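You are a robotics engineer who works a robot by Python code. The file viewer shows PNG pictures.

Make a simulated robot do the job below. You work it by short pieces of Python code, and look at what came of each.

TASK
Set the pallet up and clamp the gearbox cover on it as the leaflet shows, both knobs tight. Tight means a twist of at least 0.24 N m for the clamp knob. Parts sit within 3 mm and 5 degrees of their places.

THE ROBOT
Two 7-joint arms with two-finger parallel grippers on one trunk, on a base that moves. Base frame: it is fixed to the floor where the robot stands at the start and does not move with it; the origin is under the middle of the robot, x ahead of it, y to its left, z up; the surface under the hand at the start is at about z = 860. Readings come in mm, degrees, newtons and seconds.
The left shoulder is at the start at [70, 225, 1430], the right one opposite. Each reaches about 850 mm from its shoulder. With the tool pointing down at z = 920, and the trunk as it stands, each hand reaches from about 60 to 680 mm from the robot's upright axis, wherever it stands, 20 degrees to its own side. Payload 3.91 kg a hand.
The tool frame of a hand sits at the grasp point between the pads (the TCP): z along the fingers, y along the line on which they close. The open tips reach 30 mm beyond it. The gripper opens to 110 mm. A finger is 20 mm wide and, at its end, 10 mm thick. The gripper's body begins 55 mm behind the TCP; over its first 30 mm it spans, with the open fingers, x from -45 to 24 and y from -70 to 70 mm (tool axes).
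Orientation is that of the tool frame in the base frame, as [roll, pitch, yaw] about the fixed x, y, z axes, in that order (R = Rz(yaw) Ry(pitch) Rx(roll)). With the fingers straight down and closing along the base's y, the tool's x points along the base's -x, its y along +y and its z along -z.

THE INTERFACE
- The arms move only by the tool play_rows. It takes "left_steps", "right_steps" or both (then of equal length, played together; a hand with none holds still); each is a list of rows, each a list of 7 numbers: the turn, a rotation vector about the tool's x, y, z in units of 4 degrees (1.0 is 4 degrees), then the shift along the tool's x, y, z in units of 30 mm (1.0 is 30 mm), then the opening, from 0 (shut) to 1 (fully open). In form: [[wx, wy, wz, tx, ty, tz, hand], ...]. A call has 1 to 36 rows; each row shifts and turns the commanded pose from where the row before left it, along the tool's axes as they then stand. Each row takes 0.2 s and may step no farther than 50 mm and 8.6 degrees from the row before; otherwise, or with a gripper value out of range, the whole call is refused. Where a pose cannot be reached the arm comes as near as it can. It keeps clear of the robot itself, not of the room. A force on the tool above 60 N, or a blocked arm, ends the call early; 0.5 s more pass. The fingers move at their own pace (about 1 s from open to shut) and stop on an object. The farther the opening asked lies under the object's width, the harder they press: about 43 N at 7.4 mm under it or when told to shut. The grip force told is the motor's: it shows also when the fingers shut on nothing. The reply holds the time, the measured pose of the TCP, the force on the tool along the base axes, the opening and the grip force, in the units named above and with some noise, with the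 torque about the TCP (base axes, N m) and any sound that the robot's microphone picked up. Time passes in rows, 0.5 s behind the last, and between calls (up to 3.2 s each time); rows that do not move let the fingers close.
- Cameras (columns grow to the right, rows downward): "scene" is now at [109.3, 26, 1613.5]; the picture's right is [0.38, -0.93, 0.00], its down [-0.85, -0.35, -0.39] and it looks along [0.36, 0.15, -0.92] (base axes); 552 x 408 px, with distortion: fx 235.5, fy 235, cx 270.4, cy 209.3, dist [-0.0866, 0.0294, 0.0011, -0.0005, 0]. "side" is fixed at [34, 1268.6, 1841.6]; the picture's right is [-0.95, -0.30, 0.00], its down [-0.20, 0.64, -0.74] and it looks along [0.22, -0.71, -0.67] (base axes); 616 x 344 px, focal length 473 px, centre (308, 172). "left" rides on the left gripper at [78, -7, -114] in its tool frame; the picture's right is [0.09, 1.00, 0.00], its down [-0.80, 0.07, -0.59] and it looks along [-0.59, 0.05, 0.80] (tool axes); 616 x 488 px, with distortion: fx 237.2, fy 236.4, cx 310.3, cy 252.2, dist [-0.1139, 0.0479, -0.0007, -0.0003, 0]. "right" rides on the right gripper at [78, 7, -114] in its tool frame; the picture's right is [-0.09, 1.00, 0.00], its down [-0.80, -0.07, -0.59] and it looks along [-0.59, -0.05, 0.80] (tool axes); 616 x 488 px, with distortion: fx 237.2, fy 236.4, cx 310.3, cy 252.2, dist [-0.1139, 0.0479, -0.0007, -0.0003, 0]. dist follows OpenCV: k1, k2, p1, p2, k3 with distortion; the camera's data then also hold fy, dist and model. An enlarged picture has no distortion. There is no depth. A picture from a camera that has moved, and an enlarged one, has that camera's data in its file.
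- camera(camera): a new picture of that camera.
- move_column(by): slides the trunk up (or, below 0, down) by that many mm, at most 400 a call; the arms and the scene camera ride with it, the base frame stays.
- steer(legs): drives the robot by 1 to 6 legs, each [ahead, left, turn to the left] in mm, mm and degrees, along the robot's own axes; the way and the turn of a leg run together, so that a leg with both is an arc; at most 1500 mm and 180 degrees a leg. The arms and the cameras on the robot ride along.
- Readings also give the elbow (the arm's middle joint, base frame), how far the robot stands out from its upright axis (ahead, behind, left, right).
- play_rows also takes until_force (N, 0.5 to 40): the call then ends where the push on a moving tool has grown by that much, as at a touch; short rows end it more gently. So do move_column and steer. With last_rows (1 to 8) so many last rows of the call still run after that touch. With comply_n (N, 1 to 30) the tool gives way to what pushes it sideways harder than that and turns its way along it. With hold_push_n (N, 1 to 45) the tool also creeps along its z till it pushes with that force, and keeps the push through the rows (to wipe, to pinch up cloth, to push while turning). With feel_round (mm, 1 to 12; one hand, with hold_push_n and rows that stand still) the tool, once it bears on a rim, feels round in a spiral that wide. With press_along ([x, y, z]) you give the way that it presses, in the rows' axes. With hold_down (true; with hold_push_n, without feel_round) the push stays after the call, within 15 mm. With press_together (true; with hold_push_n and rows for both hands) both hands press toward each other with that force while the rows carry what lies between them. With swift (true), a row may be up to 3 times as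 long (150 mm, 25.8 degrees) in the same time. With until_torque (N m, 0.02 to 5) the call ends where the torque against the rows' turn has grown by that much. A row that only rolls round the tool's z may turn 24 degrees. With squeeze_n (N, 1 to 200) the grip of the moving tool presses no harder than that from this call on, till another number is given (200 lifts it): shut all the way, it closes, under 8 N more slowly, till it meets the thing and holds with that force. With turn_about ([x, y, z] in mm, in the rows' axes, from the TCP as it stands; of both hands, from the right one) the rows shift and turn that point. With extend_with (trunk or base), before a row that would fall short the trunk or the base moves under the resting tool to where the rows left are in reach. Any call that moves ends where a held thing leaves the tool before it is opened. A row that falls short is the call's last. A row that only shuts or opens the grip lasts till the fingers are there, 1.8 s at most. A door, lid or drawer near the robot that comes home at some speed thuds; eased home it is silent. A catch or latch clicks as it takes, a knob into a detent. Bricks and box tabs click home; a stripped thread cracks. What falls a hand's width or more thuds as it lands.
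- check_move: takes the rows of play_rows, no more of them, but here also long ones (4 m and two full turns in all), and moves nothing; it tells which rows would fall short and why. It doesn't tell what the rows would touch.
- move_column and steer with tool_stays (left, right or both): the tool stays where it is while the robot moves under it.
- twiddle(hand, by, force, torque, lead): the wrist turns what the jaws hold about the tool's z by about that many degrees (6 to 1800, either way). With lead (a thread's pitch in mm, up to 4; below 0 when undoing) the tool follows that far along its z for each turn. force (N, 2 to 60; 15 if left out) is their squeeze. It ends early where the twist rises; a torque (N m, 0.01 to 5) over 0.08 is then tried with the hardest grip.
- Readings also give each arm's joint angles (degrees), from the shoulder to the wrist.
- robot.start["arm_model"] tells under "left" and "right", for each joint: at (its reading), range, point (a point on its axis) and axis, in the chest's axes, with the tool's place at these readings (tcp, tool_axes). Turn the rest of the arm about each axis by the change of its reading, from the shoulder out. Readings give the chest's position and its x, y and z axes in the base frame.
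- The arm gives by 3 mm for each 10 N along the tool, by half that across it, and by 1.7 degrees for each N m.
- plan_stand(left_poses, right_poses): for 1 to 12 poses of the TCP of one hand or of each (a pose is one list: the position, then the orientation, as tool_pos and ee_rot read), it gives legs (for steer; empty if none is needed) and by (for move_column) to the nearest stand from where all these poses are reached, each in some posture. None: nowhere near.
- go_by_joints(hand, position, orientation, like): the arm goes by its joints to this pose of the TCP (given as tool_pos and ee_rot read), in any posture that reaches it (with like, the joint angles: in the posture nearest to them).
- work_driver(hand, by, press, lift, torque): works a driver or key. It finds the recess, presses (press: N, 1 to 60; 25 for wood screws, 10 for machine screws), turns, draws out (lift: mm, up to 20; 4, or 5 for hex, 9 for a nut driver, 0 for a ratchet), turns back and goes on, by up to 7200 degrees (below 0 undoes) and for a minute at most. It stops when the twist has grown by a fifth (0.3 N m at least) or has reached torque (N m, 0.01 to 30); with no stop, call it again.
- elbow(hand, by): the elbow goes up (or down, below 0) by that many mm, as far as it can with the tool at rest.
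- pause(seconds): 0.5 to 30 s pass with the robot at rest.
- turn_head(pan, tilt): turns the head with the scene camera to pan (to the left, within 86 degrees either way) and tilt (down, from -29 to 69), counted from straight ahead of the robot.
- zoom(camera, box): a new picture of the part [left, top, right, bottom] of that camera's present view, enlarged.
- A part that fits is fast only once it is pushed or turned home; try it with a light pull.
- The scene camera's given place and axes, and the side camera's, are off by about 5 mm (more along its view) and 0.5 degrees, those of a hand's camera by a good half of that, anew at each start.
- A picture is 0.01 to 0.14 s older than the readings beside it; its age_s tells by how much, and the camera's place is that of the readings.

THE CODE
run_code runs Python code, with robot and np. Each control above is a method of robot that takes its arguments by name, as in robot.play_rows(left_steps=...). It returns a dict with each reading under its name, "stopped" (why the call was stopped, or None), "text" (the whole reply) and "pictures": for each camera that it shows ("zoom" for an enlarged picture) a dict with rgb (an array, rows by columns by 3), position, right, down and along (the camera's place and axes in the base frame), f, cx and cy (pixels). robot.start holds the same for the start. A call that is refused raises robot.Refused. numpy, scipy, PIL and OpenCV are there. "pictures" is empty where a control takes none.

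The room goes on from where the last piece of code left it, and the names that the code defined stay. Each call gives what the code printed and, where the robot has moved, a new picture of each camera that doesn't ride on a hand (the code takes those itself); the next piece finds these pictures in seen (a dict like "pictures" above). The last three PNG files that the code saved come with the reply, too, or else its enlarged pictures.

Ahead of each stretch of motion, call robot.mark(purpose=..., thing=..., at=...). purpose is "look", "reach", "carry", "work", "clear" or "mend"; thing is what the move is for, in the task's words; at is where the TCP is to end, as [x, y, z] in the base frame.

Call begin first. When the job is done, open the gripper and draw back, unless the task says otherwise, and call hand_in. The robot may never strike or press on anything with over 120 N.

Request:
begin()

```text
The code runs in /workdir/runs/start0.
time_s: 0.0
left_tool_pos: [344.6, 377.6, 1179.6]
left_ee_rot: [-179.9, 0.0, -179.9]
left_ft_force: [-0.6, -0.3, 0.5]
left_ft_torque: [0.01, -0.01, -0.02]
left_width: 109.9
left_finger_force: 0.0
left_joint angles: [-6.5, 118.5, -6.3, 127.8, -61.8, 14.2, 131.6]
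left_elbow: [104.5, 488.7, 1567.2]
right_tool_pos: [370.3, 64.6, 1082.6]
right_ee_rot: [-179.9, -0.1, -180.0]
right_ft_force: [-0.1, -0.6, 0.1]
right_ft_torque: [-0.02, 0.0, 0.03]
right_width: 110.1
right_finger_force: 0.0
right_joint angles: [10.1, -5.9, -46.6, 103.5, 7.9, -114.8, 39.6]
right_elbow: [135.6, -180.4, 1141.7]
trunk travel left (down, up): [-925.0, 15.0]
robot x, y, heading: [1.1, 4.4, 0.1]
stands out: [422.0, 265.0, 573.0, 283.0]
chest position: [4.5, 3.3, 1430.7]
chest axes: [[1.0, 0.0, -0.0027], [0.0, 1.0, -0.0021], [0.0027, 0.0021, 1.0]]
head pan, tilt: [22.3, 67.1]
at 0 s; pictures: scene, side
```

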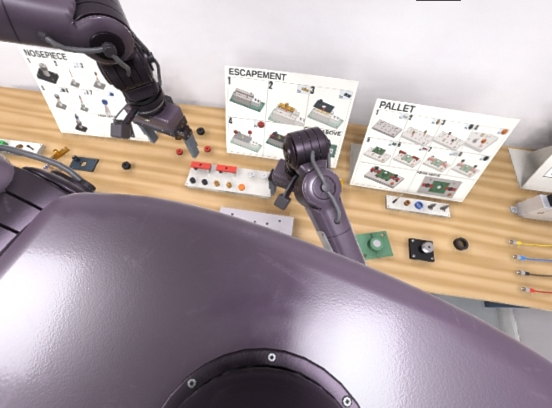

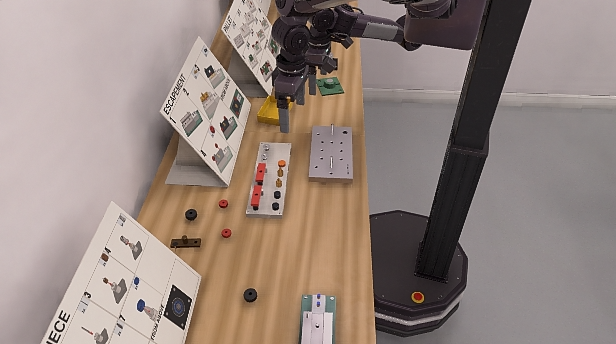

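```python
from PIL import Image
import cv2
def save(p,name):
    Image.fromarray(np.asarray(p['rgb']).astype(np.uint8)).save(name)
def zm(cam,box,name):
    r=robot.zoom(camera=cam,box=box); p=r['pictures']['zoom']; save(p,name); return p
z1=zm('scene',[345,90,525,210],'a.png')
z2=zm('scene',[170,120,310,245],'b.png')
z3=zm('side',[230,100,370,225],'c.png')
print({k:(v if k!='rgb' else v.shape) for k,v in z1.items()})
print(robot.start.keys()); print(robot.start['arm_model'])
```

```text
{'position': array([ 109.3,   26. , 1613.5]), 'right': array([ 3.80e-01, -9.25e-01,  9.00e-04]), 'down': array([-0.853 , -0.3509, -0.3863]), 'along': array([ 0.3576,  0.146 , -0.9224]), 'f': 658.9, 'cx': -210.8, 'cy': 383.9, 'age_s': 0.055, 'rgb': (411, 552, 3)}
dict_keys(['stopped', 'text', 'time_s', 'left_tool_pos', 'left_ee_rot', 'left_ft_force', 'left_ft_torque', 'left_width', 'left_finger_force', 'left_joint angles', 'left_elbow', 'right_tool_pos', 'right_ee_rot', 'right_ft_force', 'right_ft_torque', 'right_width', 'right_finger_force', 'right_joint angles', 'right_elbow', 'trunk travel left (down, up)', 'robot x, y, heading', 'stands out', 'chest position', 'chest axes', 'head pan, tilt', 'pictures', 'arm_model'])
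{'left': {'at': [-6.51, 118.51, -6.33, 127.85, -61.83, 14.17, 131.59], 'range': [[-66.0, 170.0], [-23.0, 147.0], [-147.0, 147.0], [2.0, 144.0], [-84.0, 84.0], [-115.0, 115.0], [-172.0, 172.0]], 'point': [[66.2, 152.0, 0.7], [66.2, 222.0, 0.8], [70.9, 301.0, 43.7], [101.6, 486.3, 139.6], [325.0, 359.3, 14.9], [337.5, 373.2, -57.7], [337.8, 373.3, -112.7]], 'axis': [[0.0, -1.0, -0.0021], [0.9938, 0.0002, -0.1108], [-0.0529, -0.8777, -0.4763], [-0.2063, 0.4762, -0.8548], [-0.6413, -0.7256, -0.2495], [-0.7489, 0.6626, -0.0023], [-0.005, -0.0022, 1.0]], 'slides': [False, False, False, False, False, False, False], 'tcp': [338.5, 373.6, -247.7], 'tool_axes': [[-1.0, -0.0016, -0.005], [-0.0016, 1.0, 0.0022], [0.005, 0.0022, -1.0]]}, 'right': {'at': [10.12, -5.89, -46.59, 103.47, 7.93, -114.78, 39.58], 'range': [[-66.0, 170.0], [-23.0, 147.0], [-147.0, 147.0], [2.0, 144.0], [-84.0, 84.0], [-115.0, 115.0], [-172.0, 172.0]], 'point': [[66.2, -158.0, 0.0], [66.2, -228.0, -0.1], [82.1, -218.6, -88.2], [132.7, -182.2, -289.7], [311.1, 16.4, -188.1], [363.5, 59.7, -156.3], [363.7, 59.9, -211.3]], 'axis': [[0.0, -1.0, -0.0021], [-0.984, 0.0004, -0.1784], [0.1774, 0.1047, -0.9785], [0.7274, -0.6837, 0.0587], [0.327, 0.2701, -0.9056], [0.6372, -0.7707, 0.0002], [0.0043, 0.0033, -1.0]], 'slides': [False, False, False, False, False, False, False], 'tcp': [364.3, 60.4, -346.3], 'tool_axes': [[-1.0, 0.0, -0.0043], [0.0, 1.0, 0.0033], [0.0043, 0.0033, -1.0]]}}
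at 0 s; pictures: a.png, b.png, c.png
```

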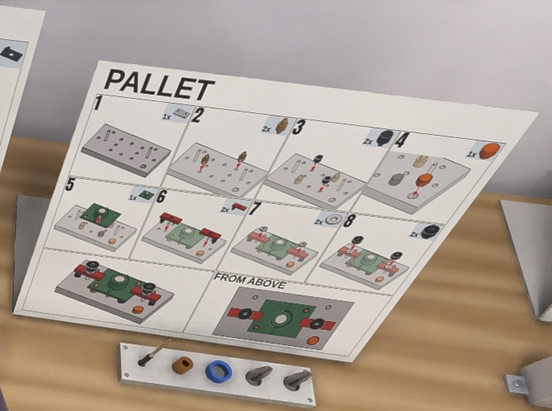

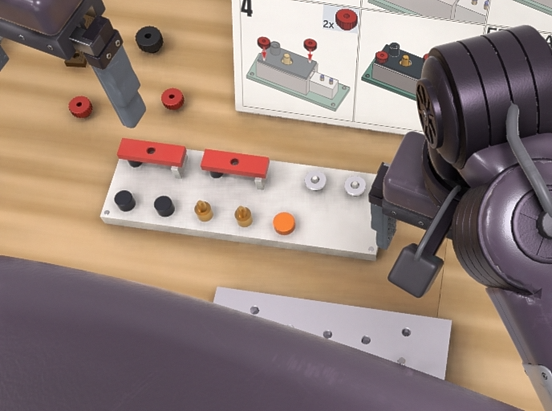

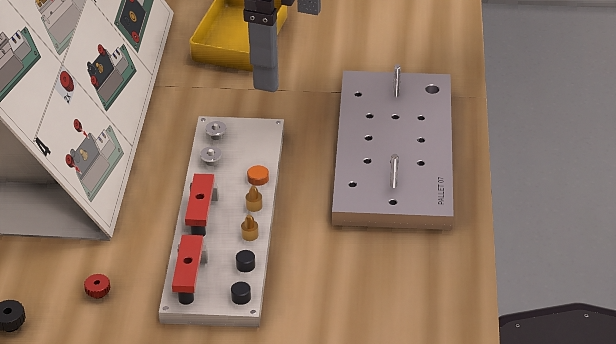

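```python
def zm(cam,box,name,s=2):
    r=robot.zoom(camera=cam,box=box); p=r['pictures']['zoom']
    im=Image.fromarray(np.asarray(p['rgb']).astype(np.uint8)); im=im.resize((im.width*s,im.height*s),Image.LANCZOS); im.save(name); return p
z1=zm('scene',[365,108,440,150],'a.png')
z2=zm('scene',[430,112,510,158],'b.png')
z3=zm('scene',[355,135,430,175],'c.png')
```

```text
at 0 s; pictures: a.png, b.png, c.png
```

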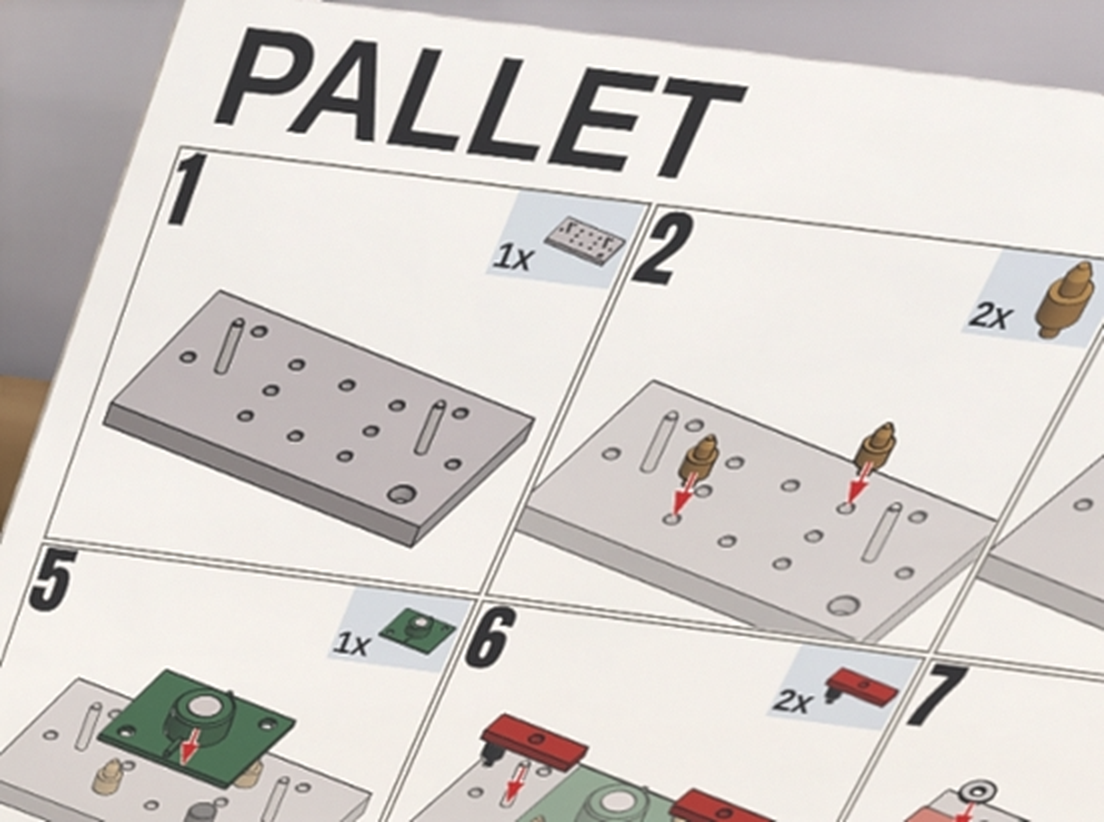

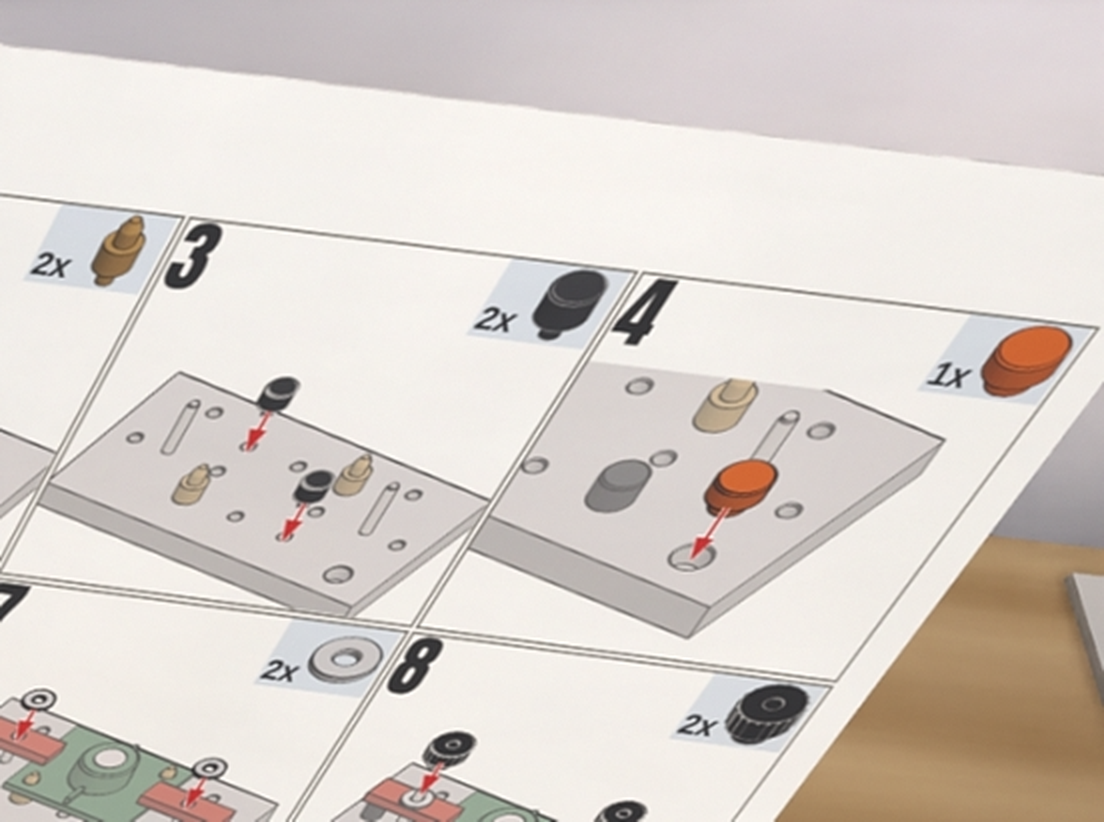

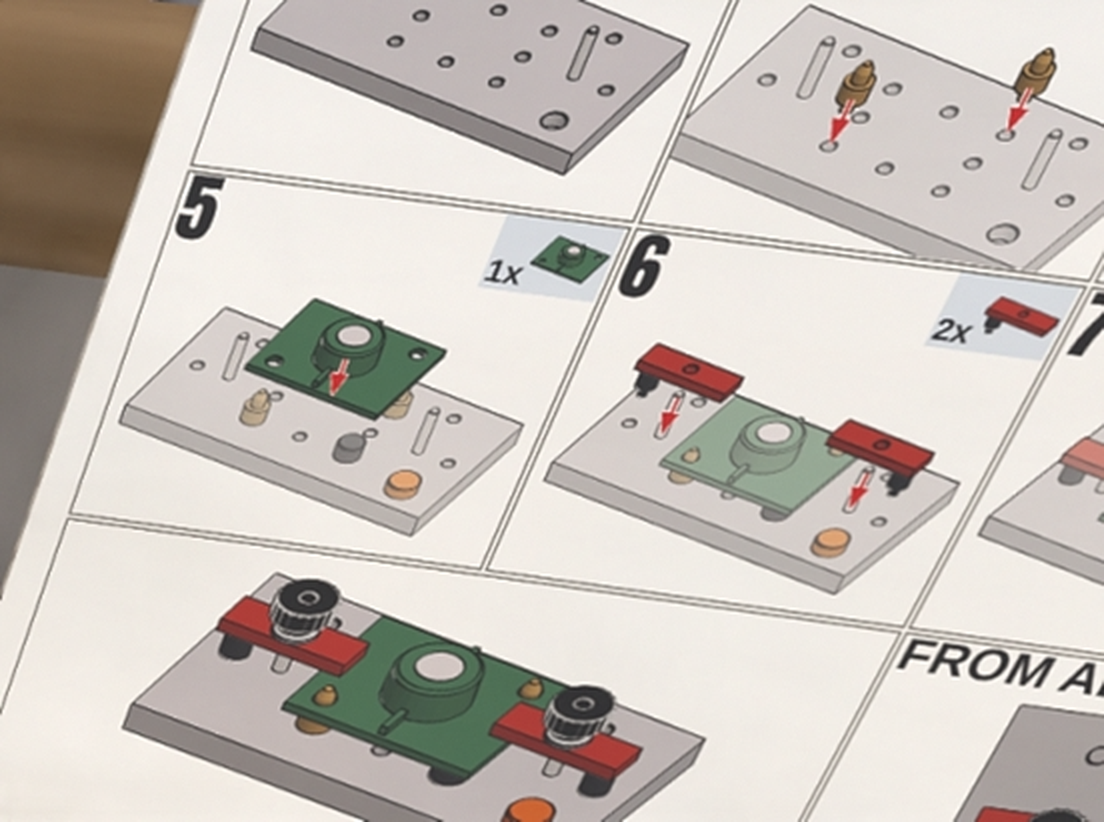

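```python
z1=zm('scene',[420,143,490,182],'a.png')
z2=zm('scene',[355,160,415,195],'b.png')
z3=zm('scene',[410,168,470,205],'c.png')
```

```text
at 0 s; pictures: a.png, b.png, c.png
```

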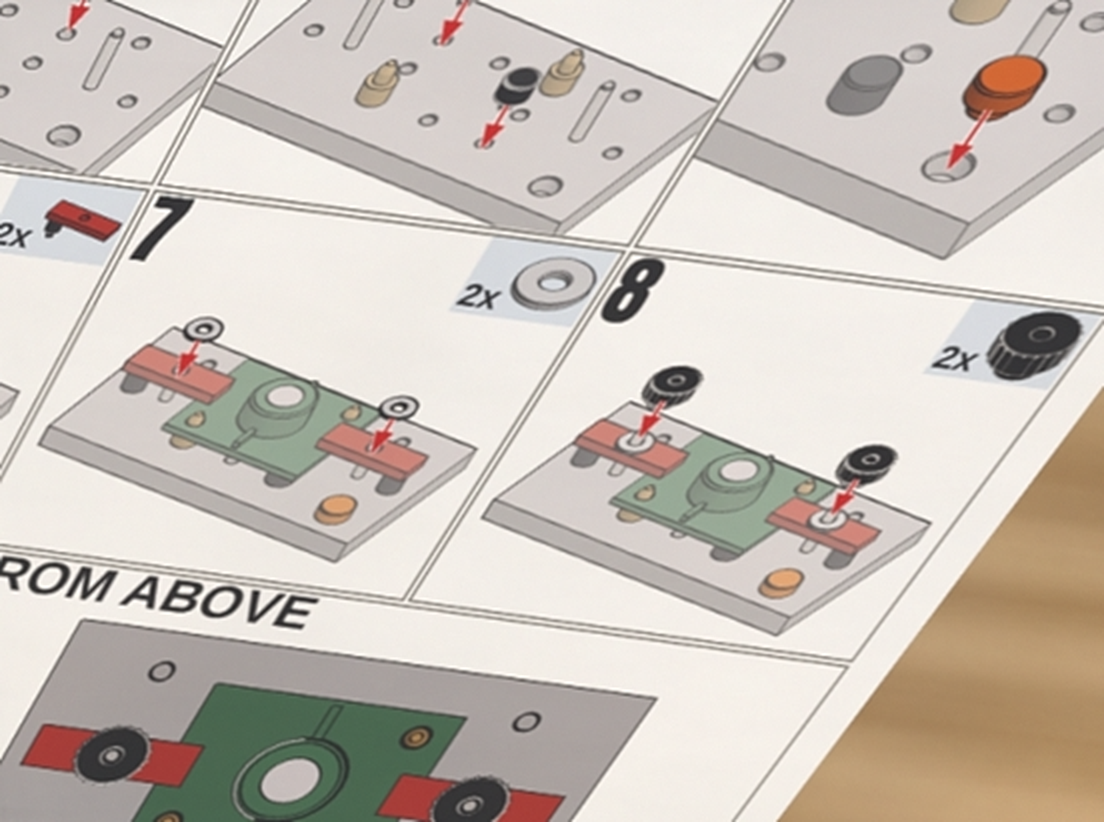

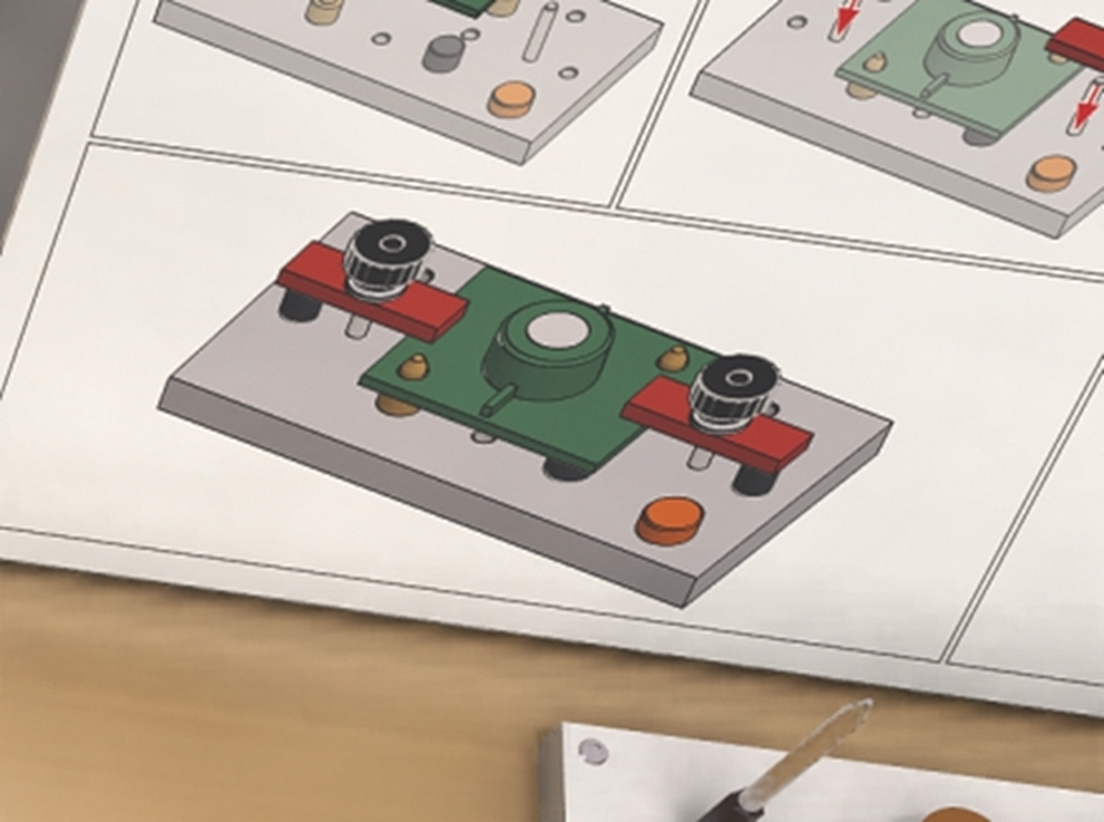

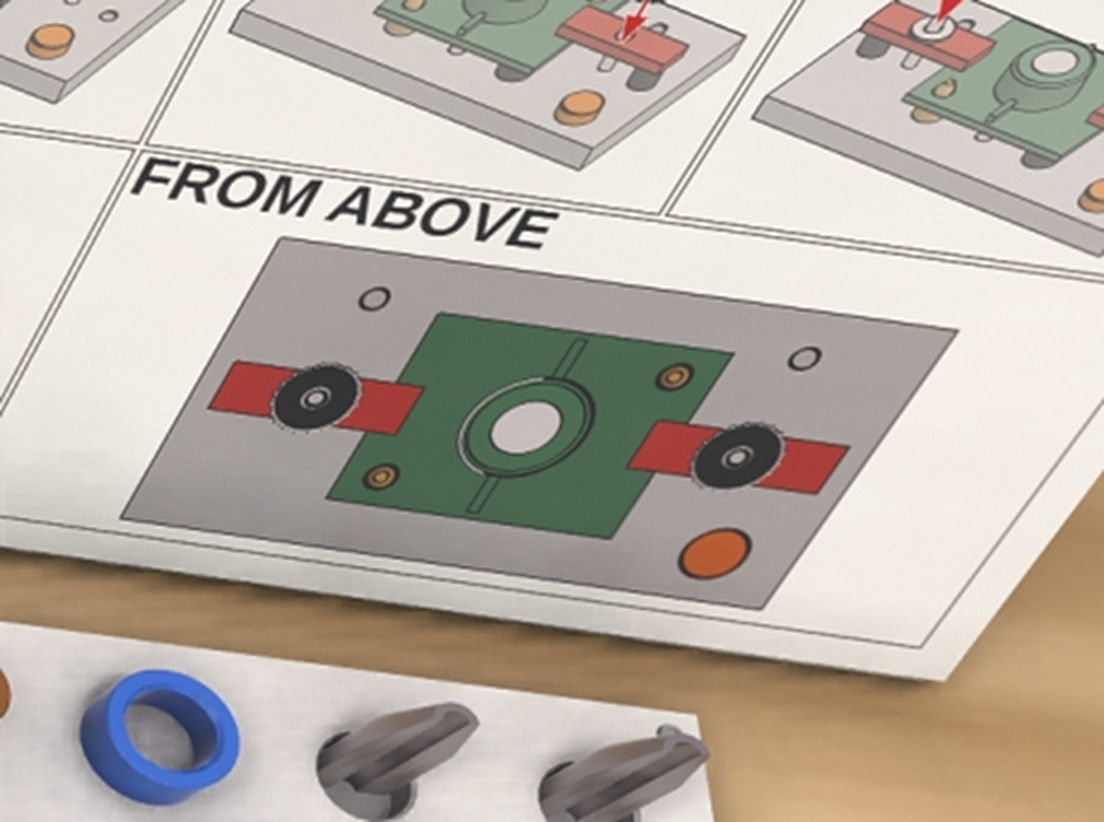

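```python
def cam(c,name,s=2):
    r=robot.camera(camera=c); p=r['pictures'][c]
    im=Image.fromarray(np.asarray(p['rgb']).astype(np.uint8)); im=im.resize((im.width*s,im.height*s),Image.LANCZOS); im.save(name); return p
L0=cam('left','a.png'); R0=cam('right','b.png'); S0=cam('side','c.png')
for p in (L0,R0,S0): print({k:(v if k!='rgb' else v.shape) for k,v in p.items()})
```

```text
{'position': array([ 267.5,  372.6, 1293. ]), 'right': array([-9.060e-02,  9.959e-01, -5.000e-04]), 'down': array([0.802 , 0.0732, 0.5927]), 'along': array([ 0.5904,  0.0533, -0.8054]), 'f': 237.2, 'cx': 310.3, 'cy': 252.2, 'fy': 236.4, 'dist': array([-0.1139,  0.0479, -0.0007, -0.0003,  0.    ]), 'model': 'radial', 'age_s': 0.055, 'rgb': (488, 616, 3)}
{'position': array([ 291.7,   73.2, 1195. ]), 'right': array([ 8.620e-02,  9.963e-01, -1.000e-04]), 'down': array([ 0.8025, -0.0695,  0.5926]), 'along': array([ 0.5905, -0.0512, -0.8055]), 'f': 237.2, 'cx': 310.3, 'cy': 252.2, 'fy': 236.4, 'dist': array([-0.1139,  0.0479, -0.0007, -0.0003,  0.    ]), 'model': 'radial', 'age_s': 0.032, 'rgb': (488, 616, 3)}
{'position': array([  34. , 1268.6, 1841.6]), 'right': array([-0.955 , -0.2965,  0.    ]), 'down': array([-0.1995,  0.6425, -0.7398]), 'along': array([ 0.2194, -0.7065, -0.6728]), 'f': 472.6, 'cx': 308.0, 'cy': 172.0, 'age_s': 0.093, 'rgb': (344, 616, 3)}
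at 0 s; pictures: a.png, b.png, c.png
```

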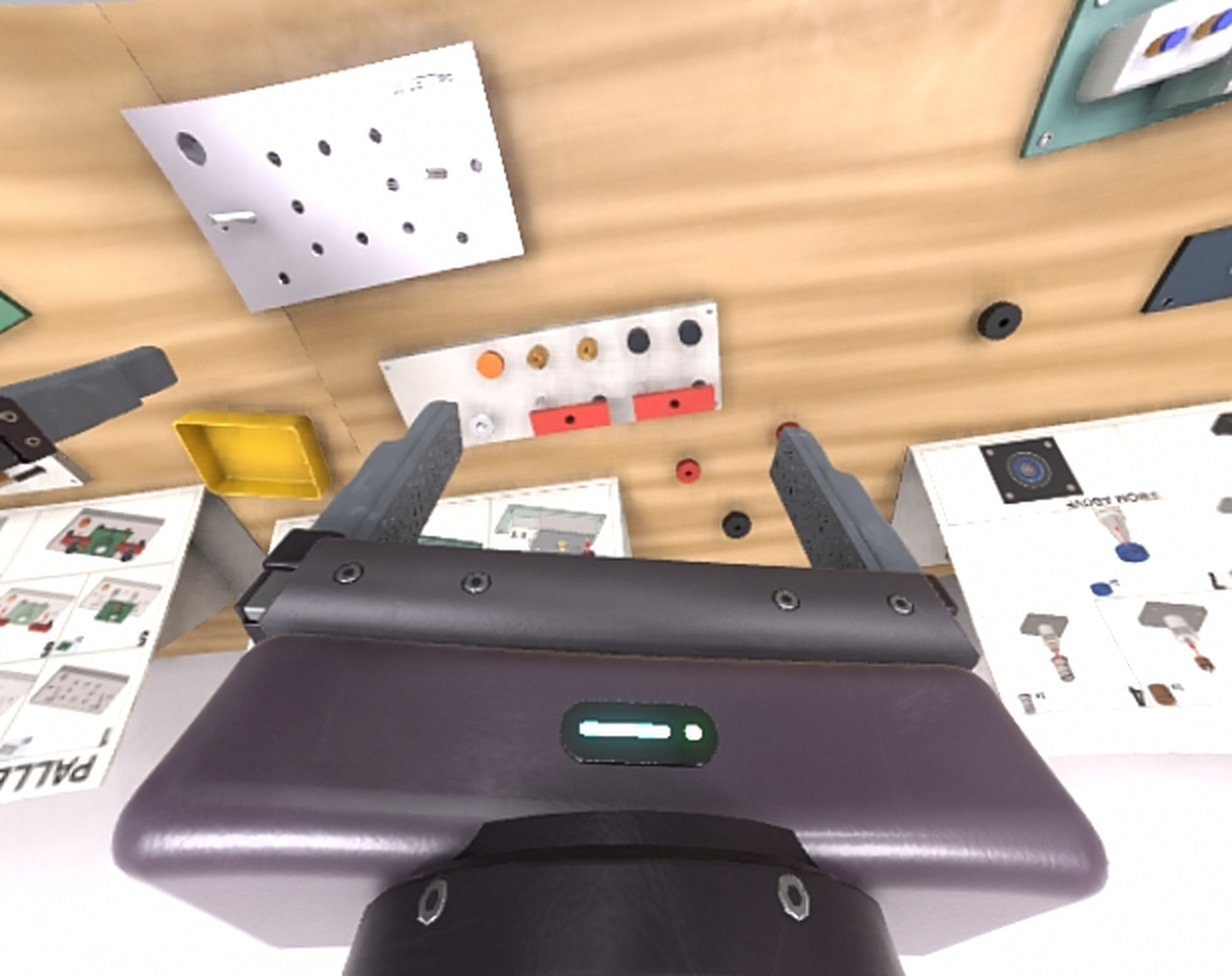

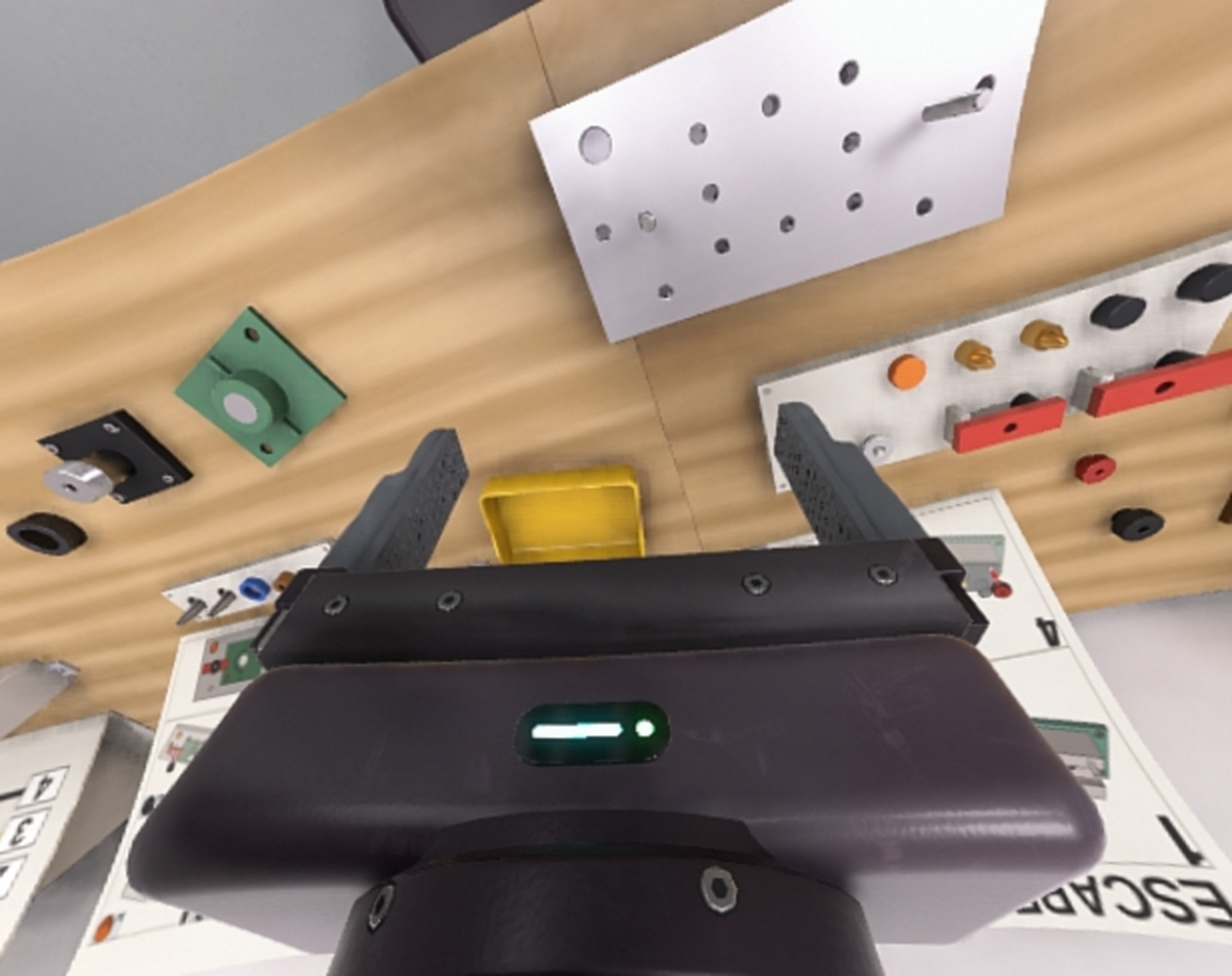

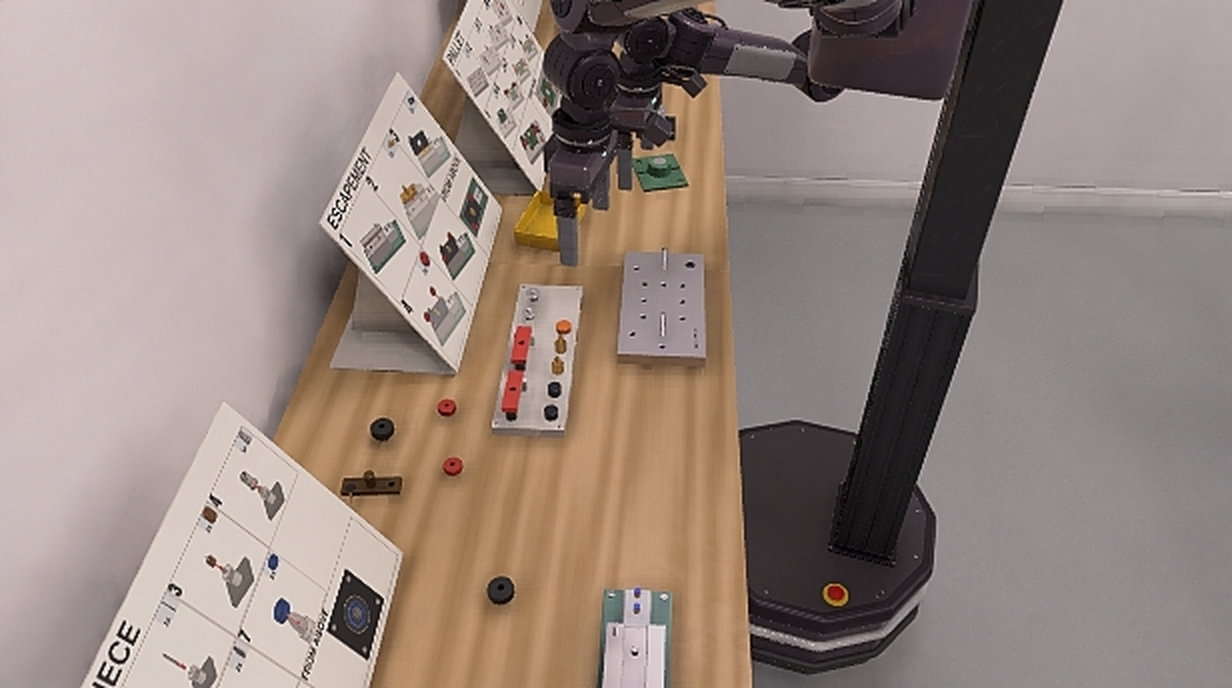

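```python
from scipy.spatial.transform import Rotation as Rot
from scipy.optimize import least_squares
np.set_printoptions(precision=2,suppress=True,linewidth=160)
def Kof(p): return np.array([[p['f'],0,p['cx']],[0,p.get('fy',p['f']),p['cy']],[0,0,1.]])
def Rof(p): return np.array([p['right'],p['down'],p['along']]).T
def ray(p,u,v):
    d=p.get('dist',None)
    if d is not None:
        q=cv2.undistortPointsIter(np.array([[[u,v]]],float),Kof(p),np.array(d,float),None,None,(3,100,1e-9))[0,0]
    else: q=np.array([(u-p['cx'])/p['f'],(v-p['cy'])/p.get('fy',p['f'])])
    r=Rof(p)@np.array([q[0],q[1],1]); return r/np.linalg.norm(r)
def onz(p,u,v,z):
    r=ray(p,u,v); o=np.array(p['position']); return o+r*(z-o[2])/r[2]
def proj(p,X):
    X=np.atleast_2d(X).astype(float); c=(X-p['position'])@Rof(p); x=c[:,0]/c[:,2]; y=c[:,1]/c[:,2]
    d=p.get('dist',None)
    if d is not None:
        r2=x*x+y*y; k=1+d[0]*r2+d[1]*r2**2+d[4]*r2**3
        x,y=x*k+2*d[2]*x*y+d[3]*(r2+2*x*x), y*k+d[2]*(r2+2*y*y)+2*d[3]*x*y
    return np.stack([x*p['f']+p['cx'],y*p.get('fy',p['f'])+p['cy']],1)
def tri(obs):
    A=np.zeros((3,3));b=np.zeros(3)
    for p,u,v in obs:
        r=ray(p,u,v);M=np.eye(3)-np.outer(r,r);A+=M;b+=M@p['position']
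    X=np.linalg.solve(A,b)
    return X,[round(float(np.linalg.norm(np.cross(X-p['position'],ray(p,u,v)))),2) for p,u,v in obs]
print(tri([(L0,191/2,148/2),(R0,595/2,145/2),(S0,690/2,265/2)]))
print(tri([(L0,490/2,364/2),(R0,907/2,372/2),(S0,563/2,326/2)]))
print(tri([(L0,736/2,524/2),(R0,1138/2,524/2),(S0,382/2,428/2)]))
print(tri([(L0,1001/2,322/2),(S0,500/2,588/2)]))
print(tri([(R0,240/2,408/2),(S0,657/2,161/2)]))
Ra=zm('right',[255,0,395,180],'a.png'); Rb=zm('right',[370,0,530,130],'b.png'); Rc=zm('right',[420,110,616,250],'c.png')
print(Ra['rgb'].shape,{k:v for k,v in Ra.items() if k!='rgb'})
```

```text
(array([279.85,  64.19, 895.85]), [7.5, 3.54, 5.79])
(array([424.33, 264.45, 890.52]), [7.39, 5.83, 9.57])
(array([591.59, 527.85, 881.51]), [6.9, 5.36, 10.77])
(array([343.25, 712.25, 888.2 ]), [5.2, 5.2])
(array([ 397.63, -178.89,  931.  ]), [8.21, 8.21])
(488, 616, 3) {'position': array([ 291.7,   73.2, 1195. ]), 'right': array([ 0.09,  1.  , -0.  ]), 'down': array([ 0.8 , -0.07,  0.59]), 'along': array([ 0.59, -0.05, -0.81]), 'f': 586.1, 'cx': 268.9, 'cy': 668.3, 'age_s': 0.032}
at 0 s; pictures: a.png, b.png, c.png
```

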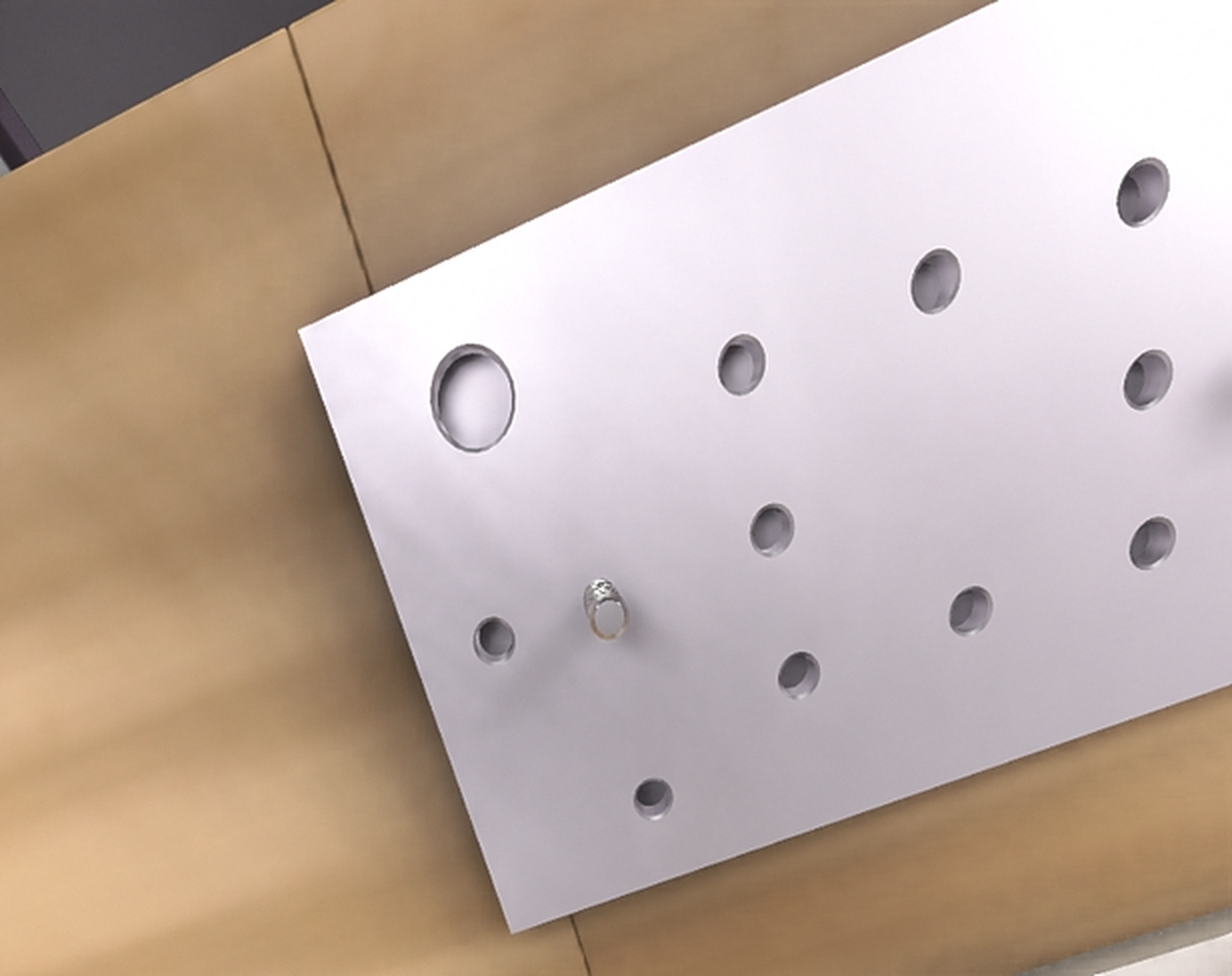

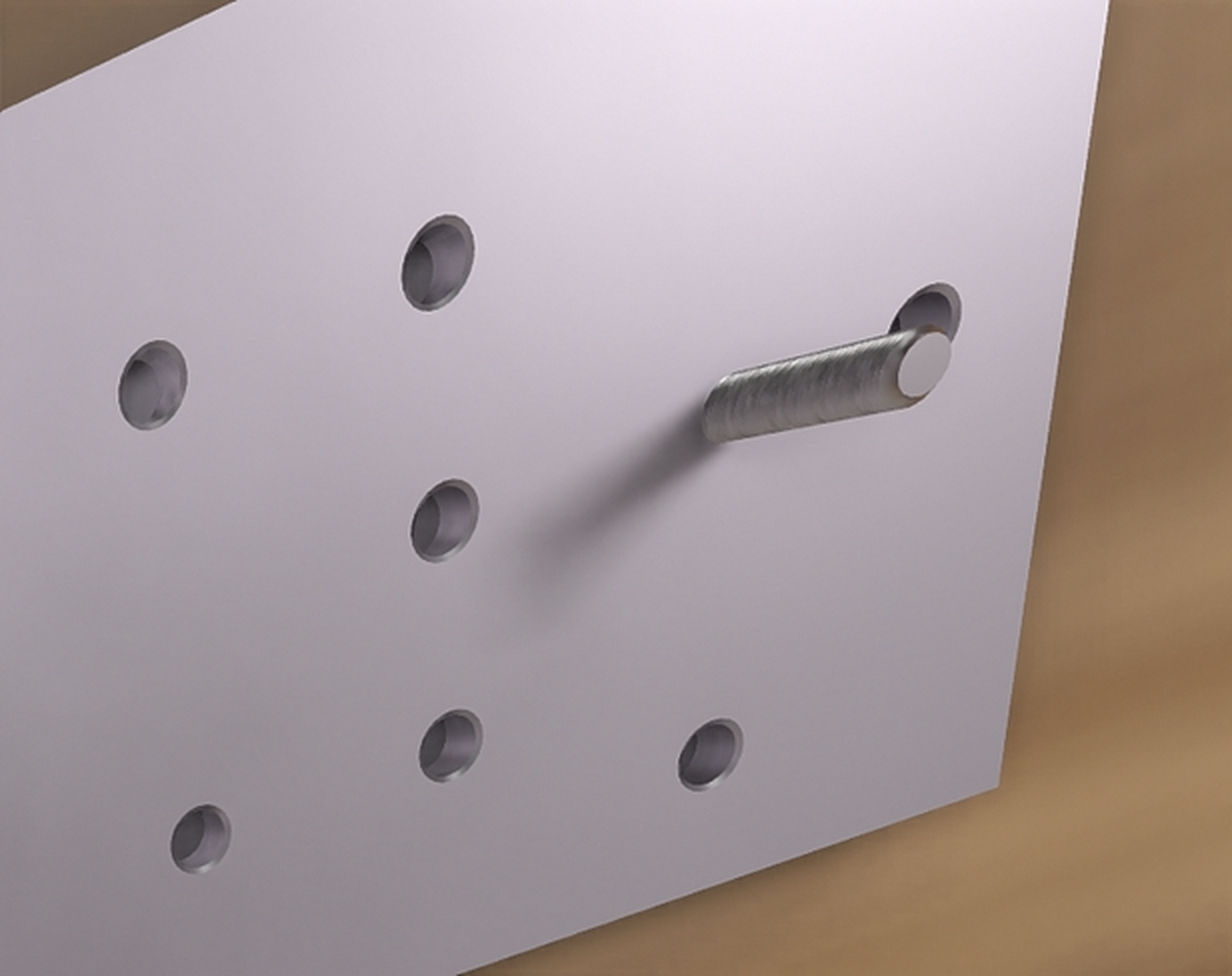

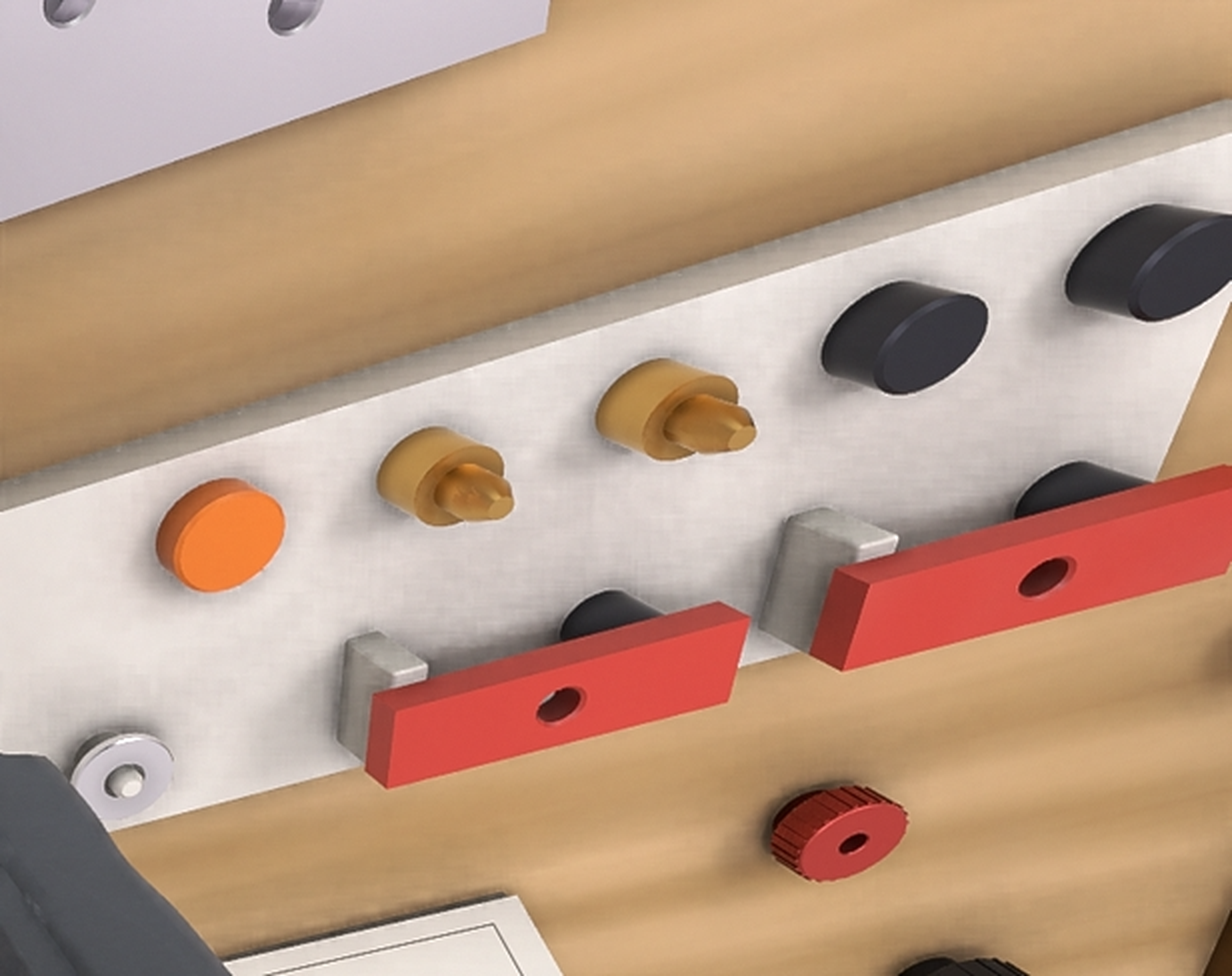

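```python
La=zm('left',[55,15,270,160],'a.png'); Lb=zm('left',[220,140,380,280],'b.png'); Lc=zm('left',[470,135,530,185],'c.png')
```

```text
at 0 s; pictures: a.png, b.png, c.png
```

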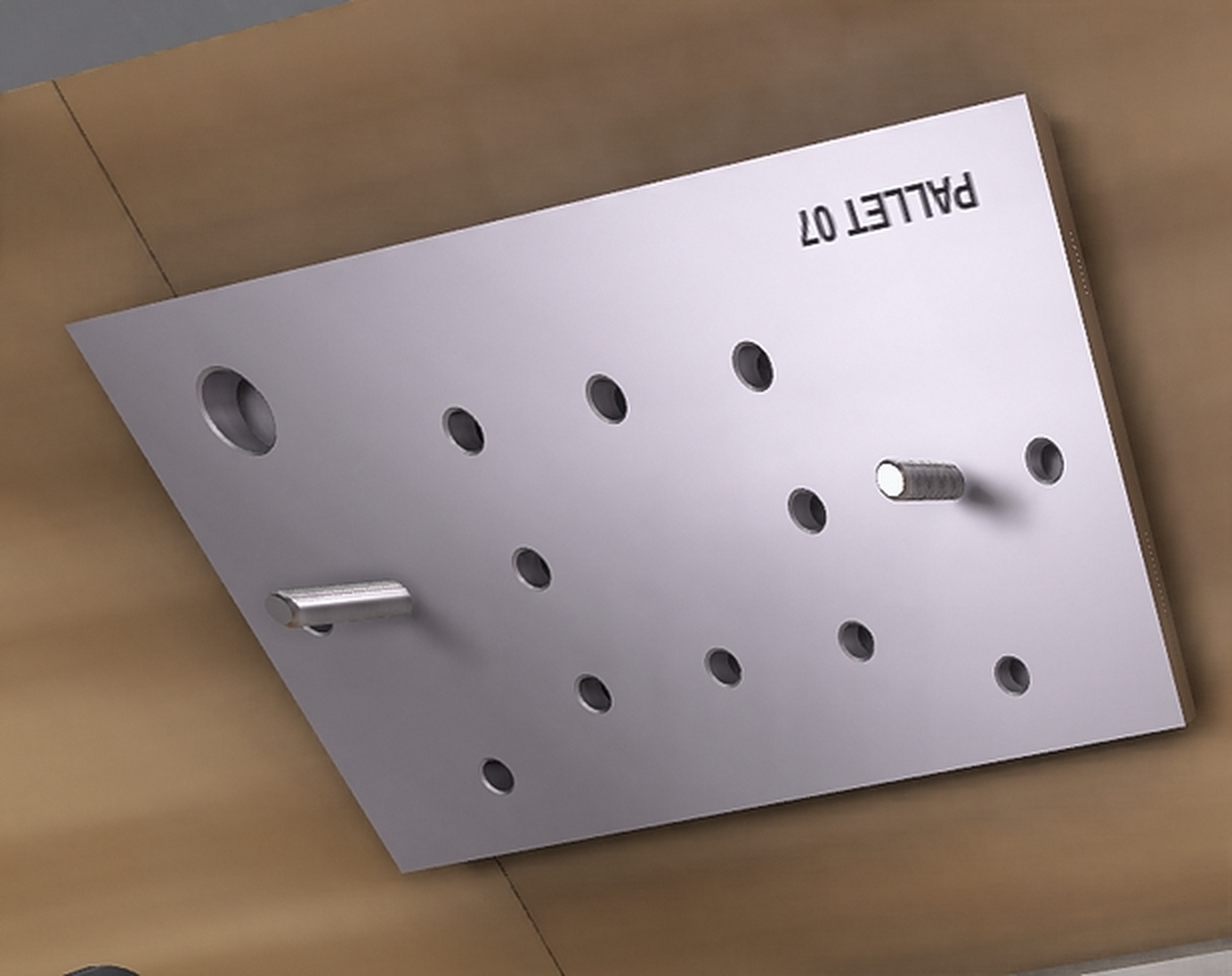

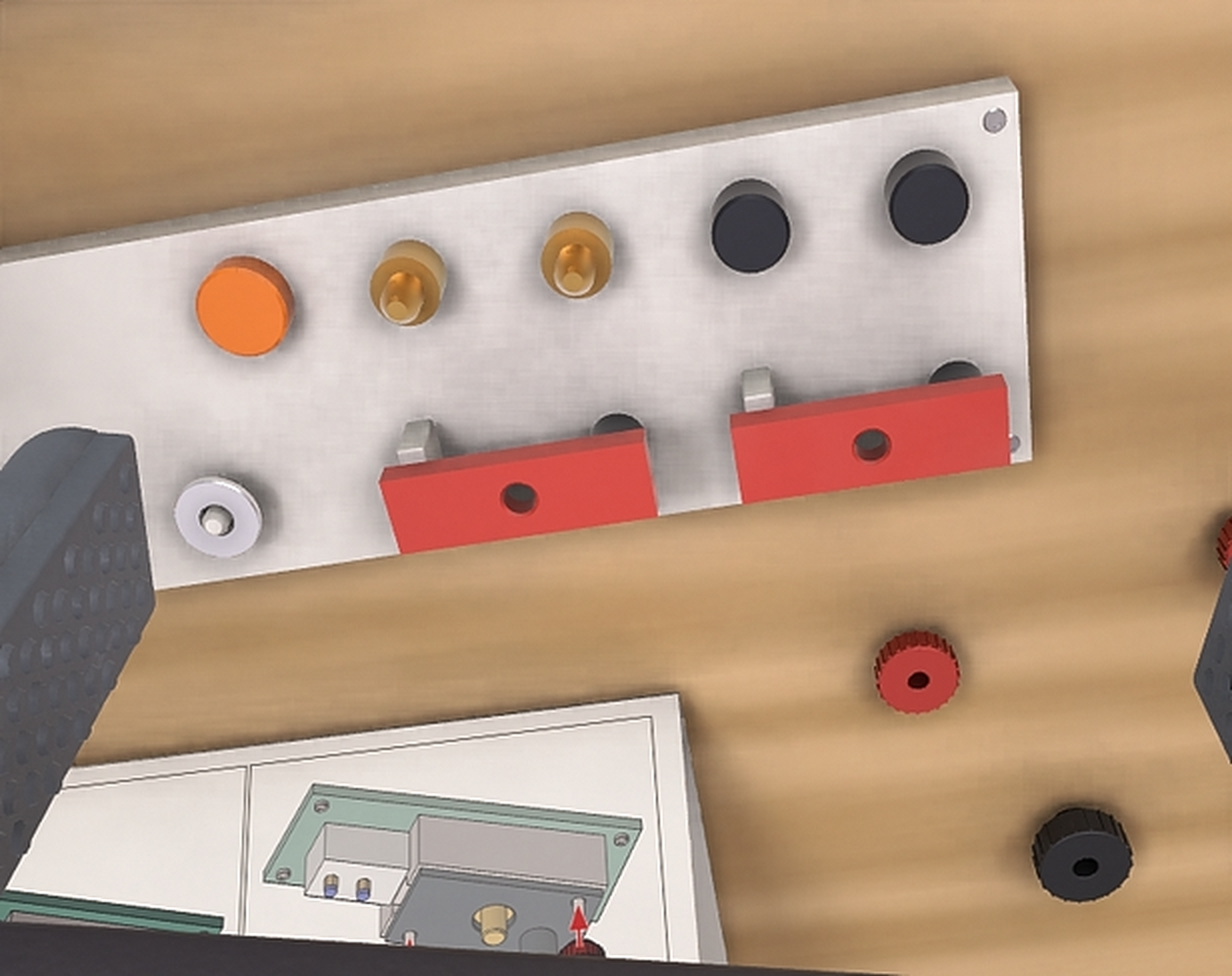

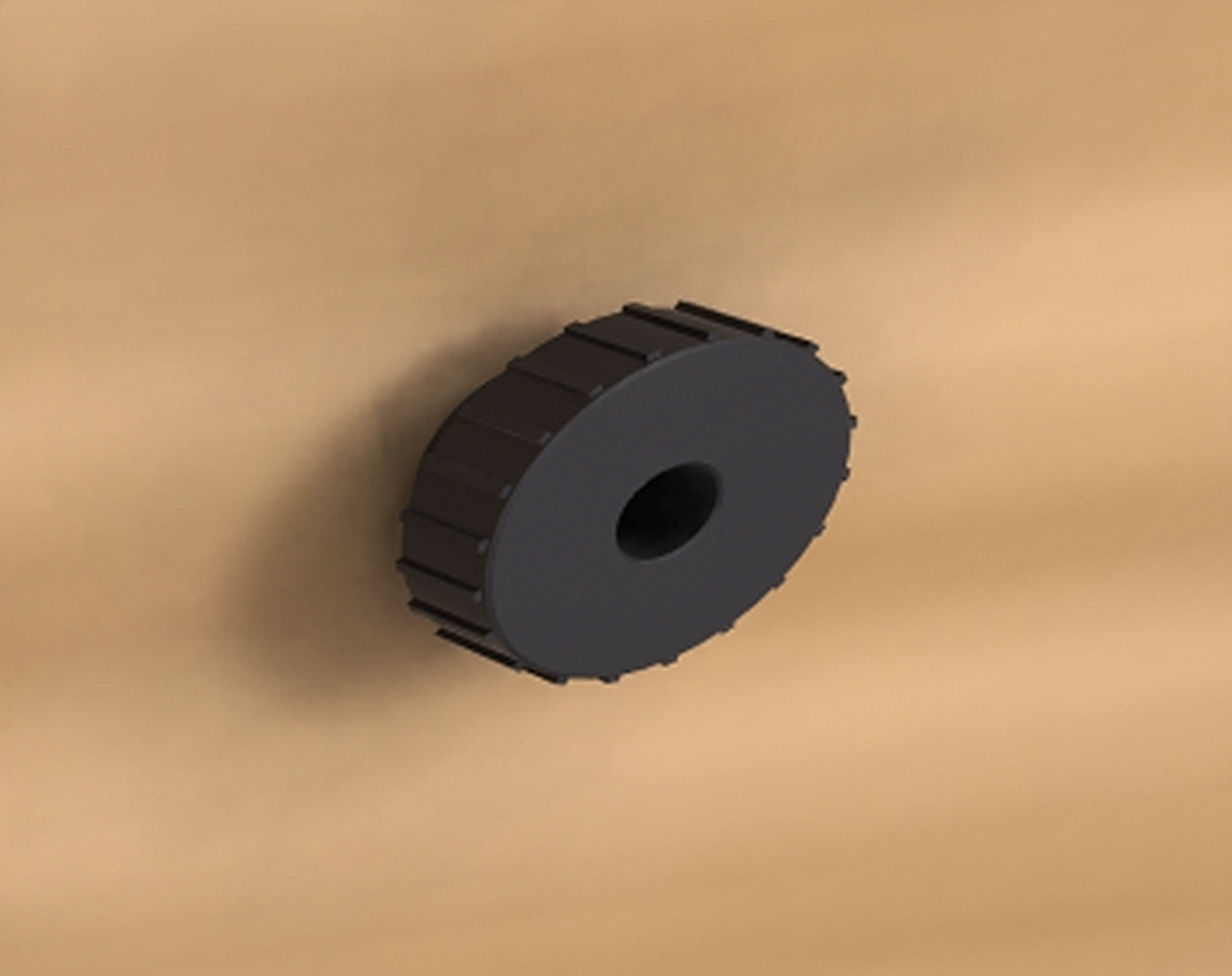

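```python
Rd=zm('right',[75,145,185,240],'a.png'); Sa=zm('side',[240,135,300,220],'b.png'); Ca=zm('scene',[180,150,275,205],'c.png')
```

```text
at 0 s; pictures: a.png, b.png, c.png
```

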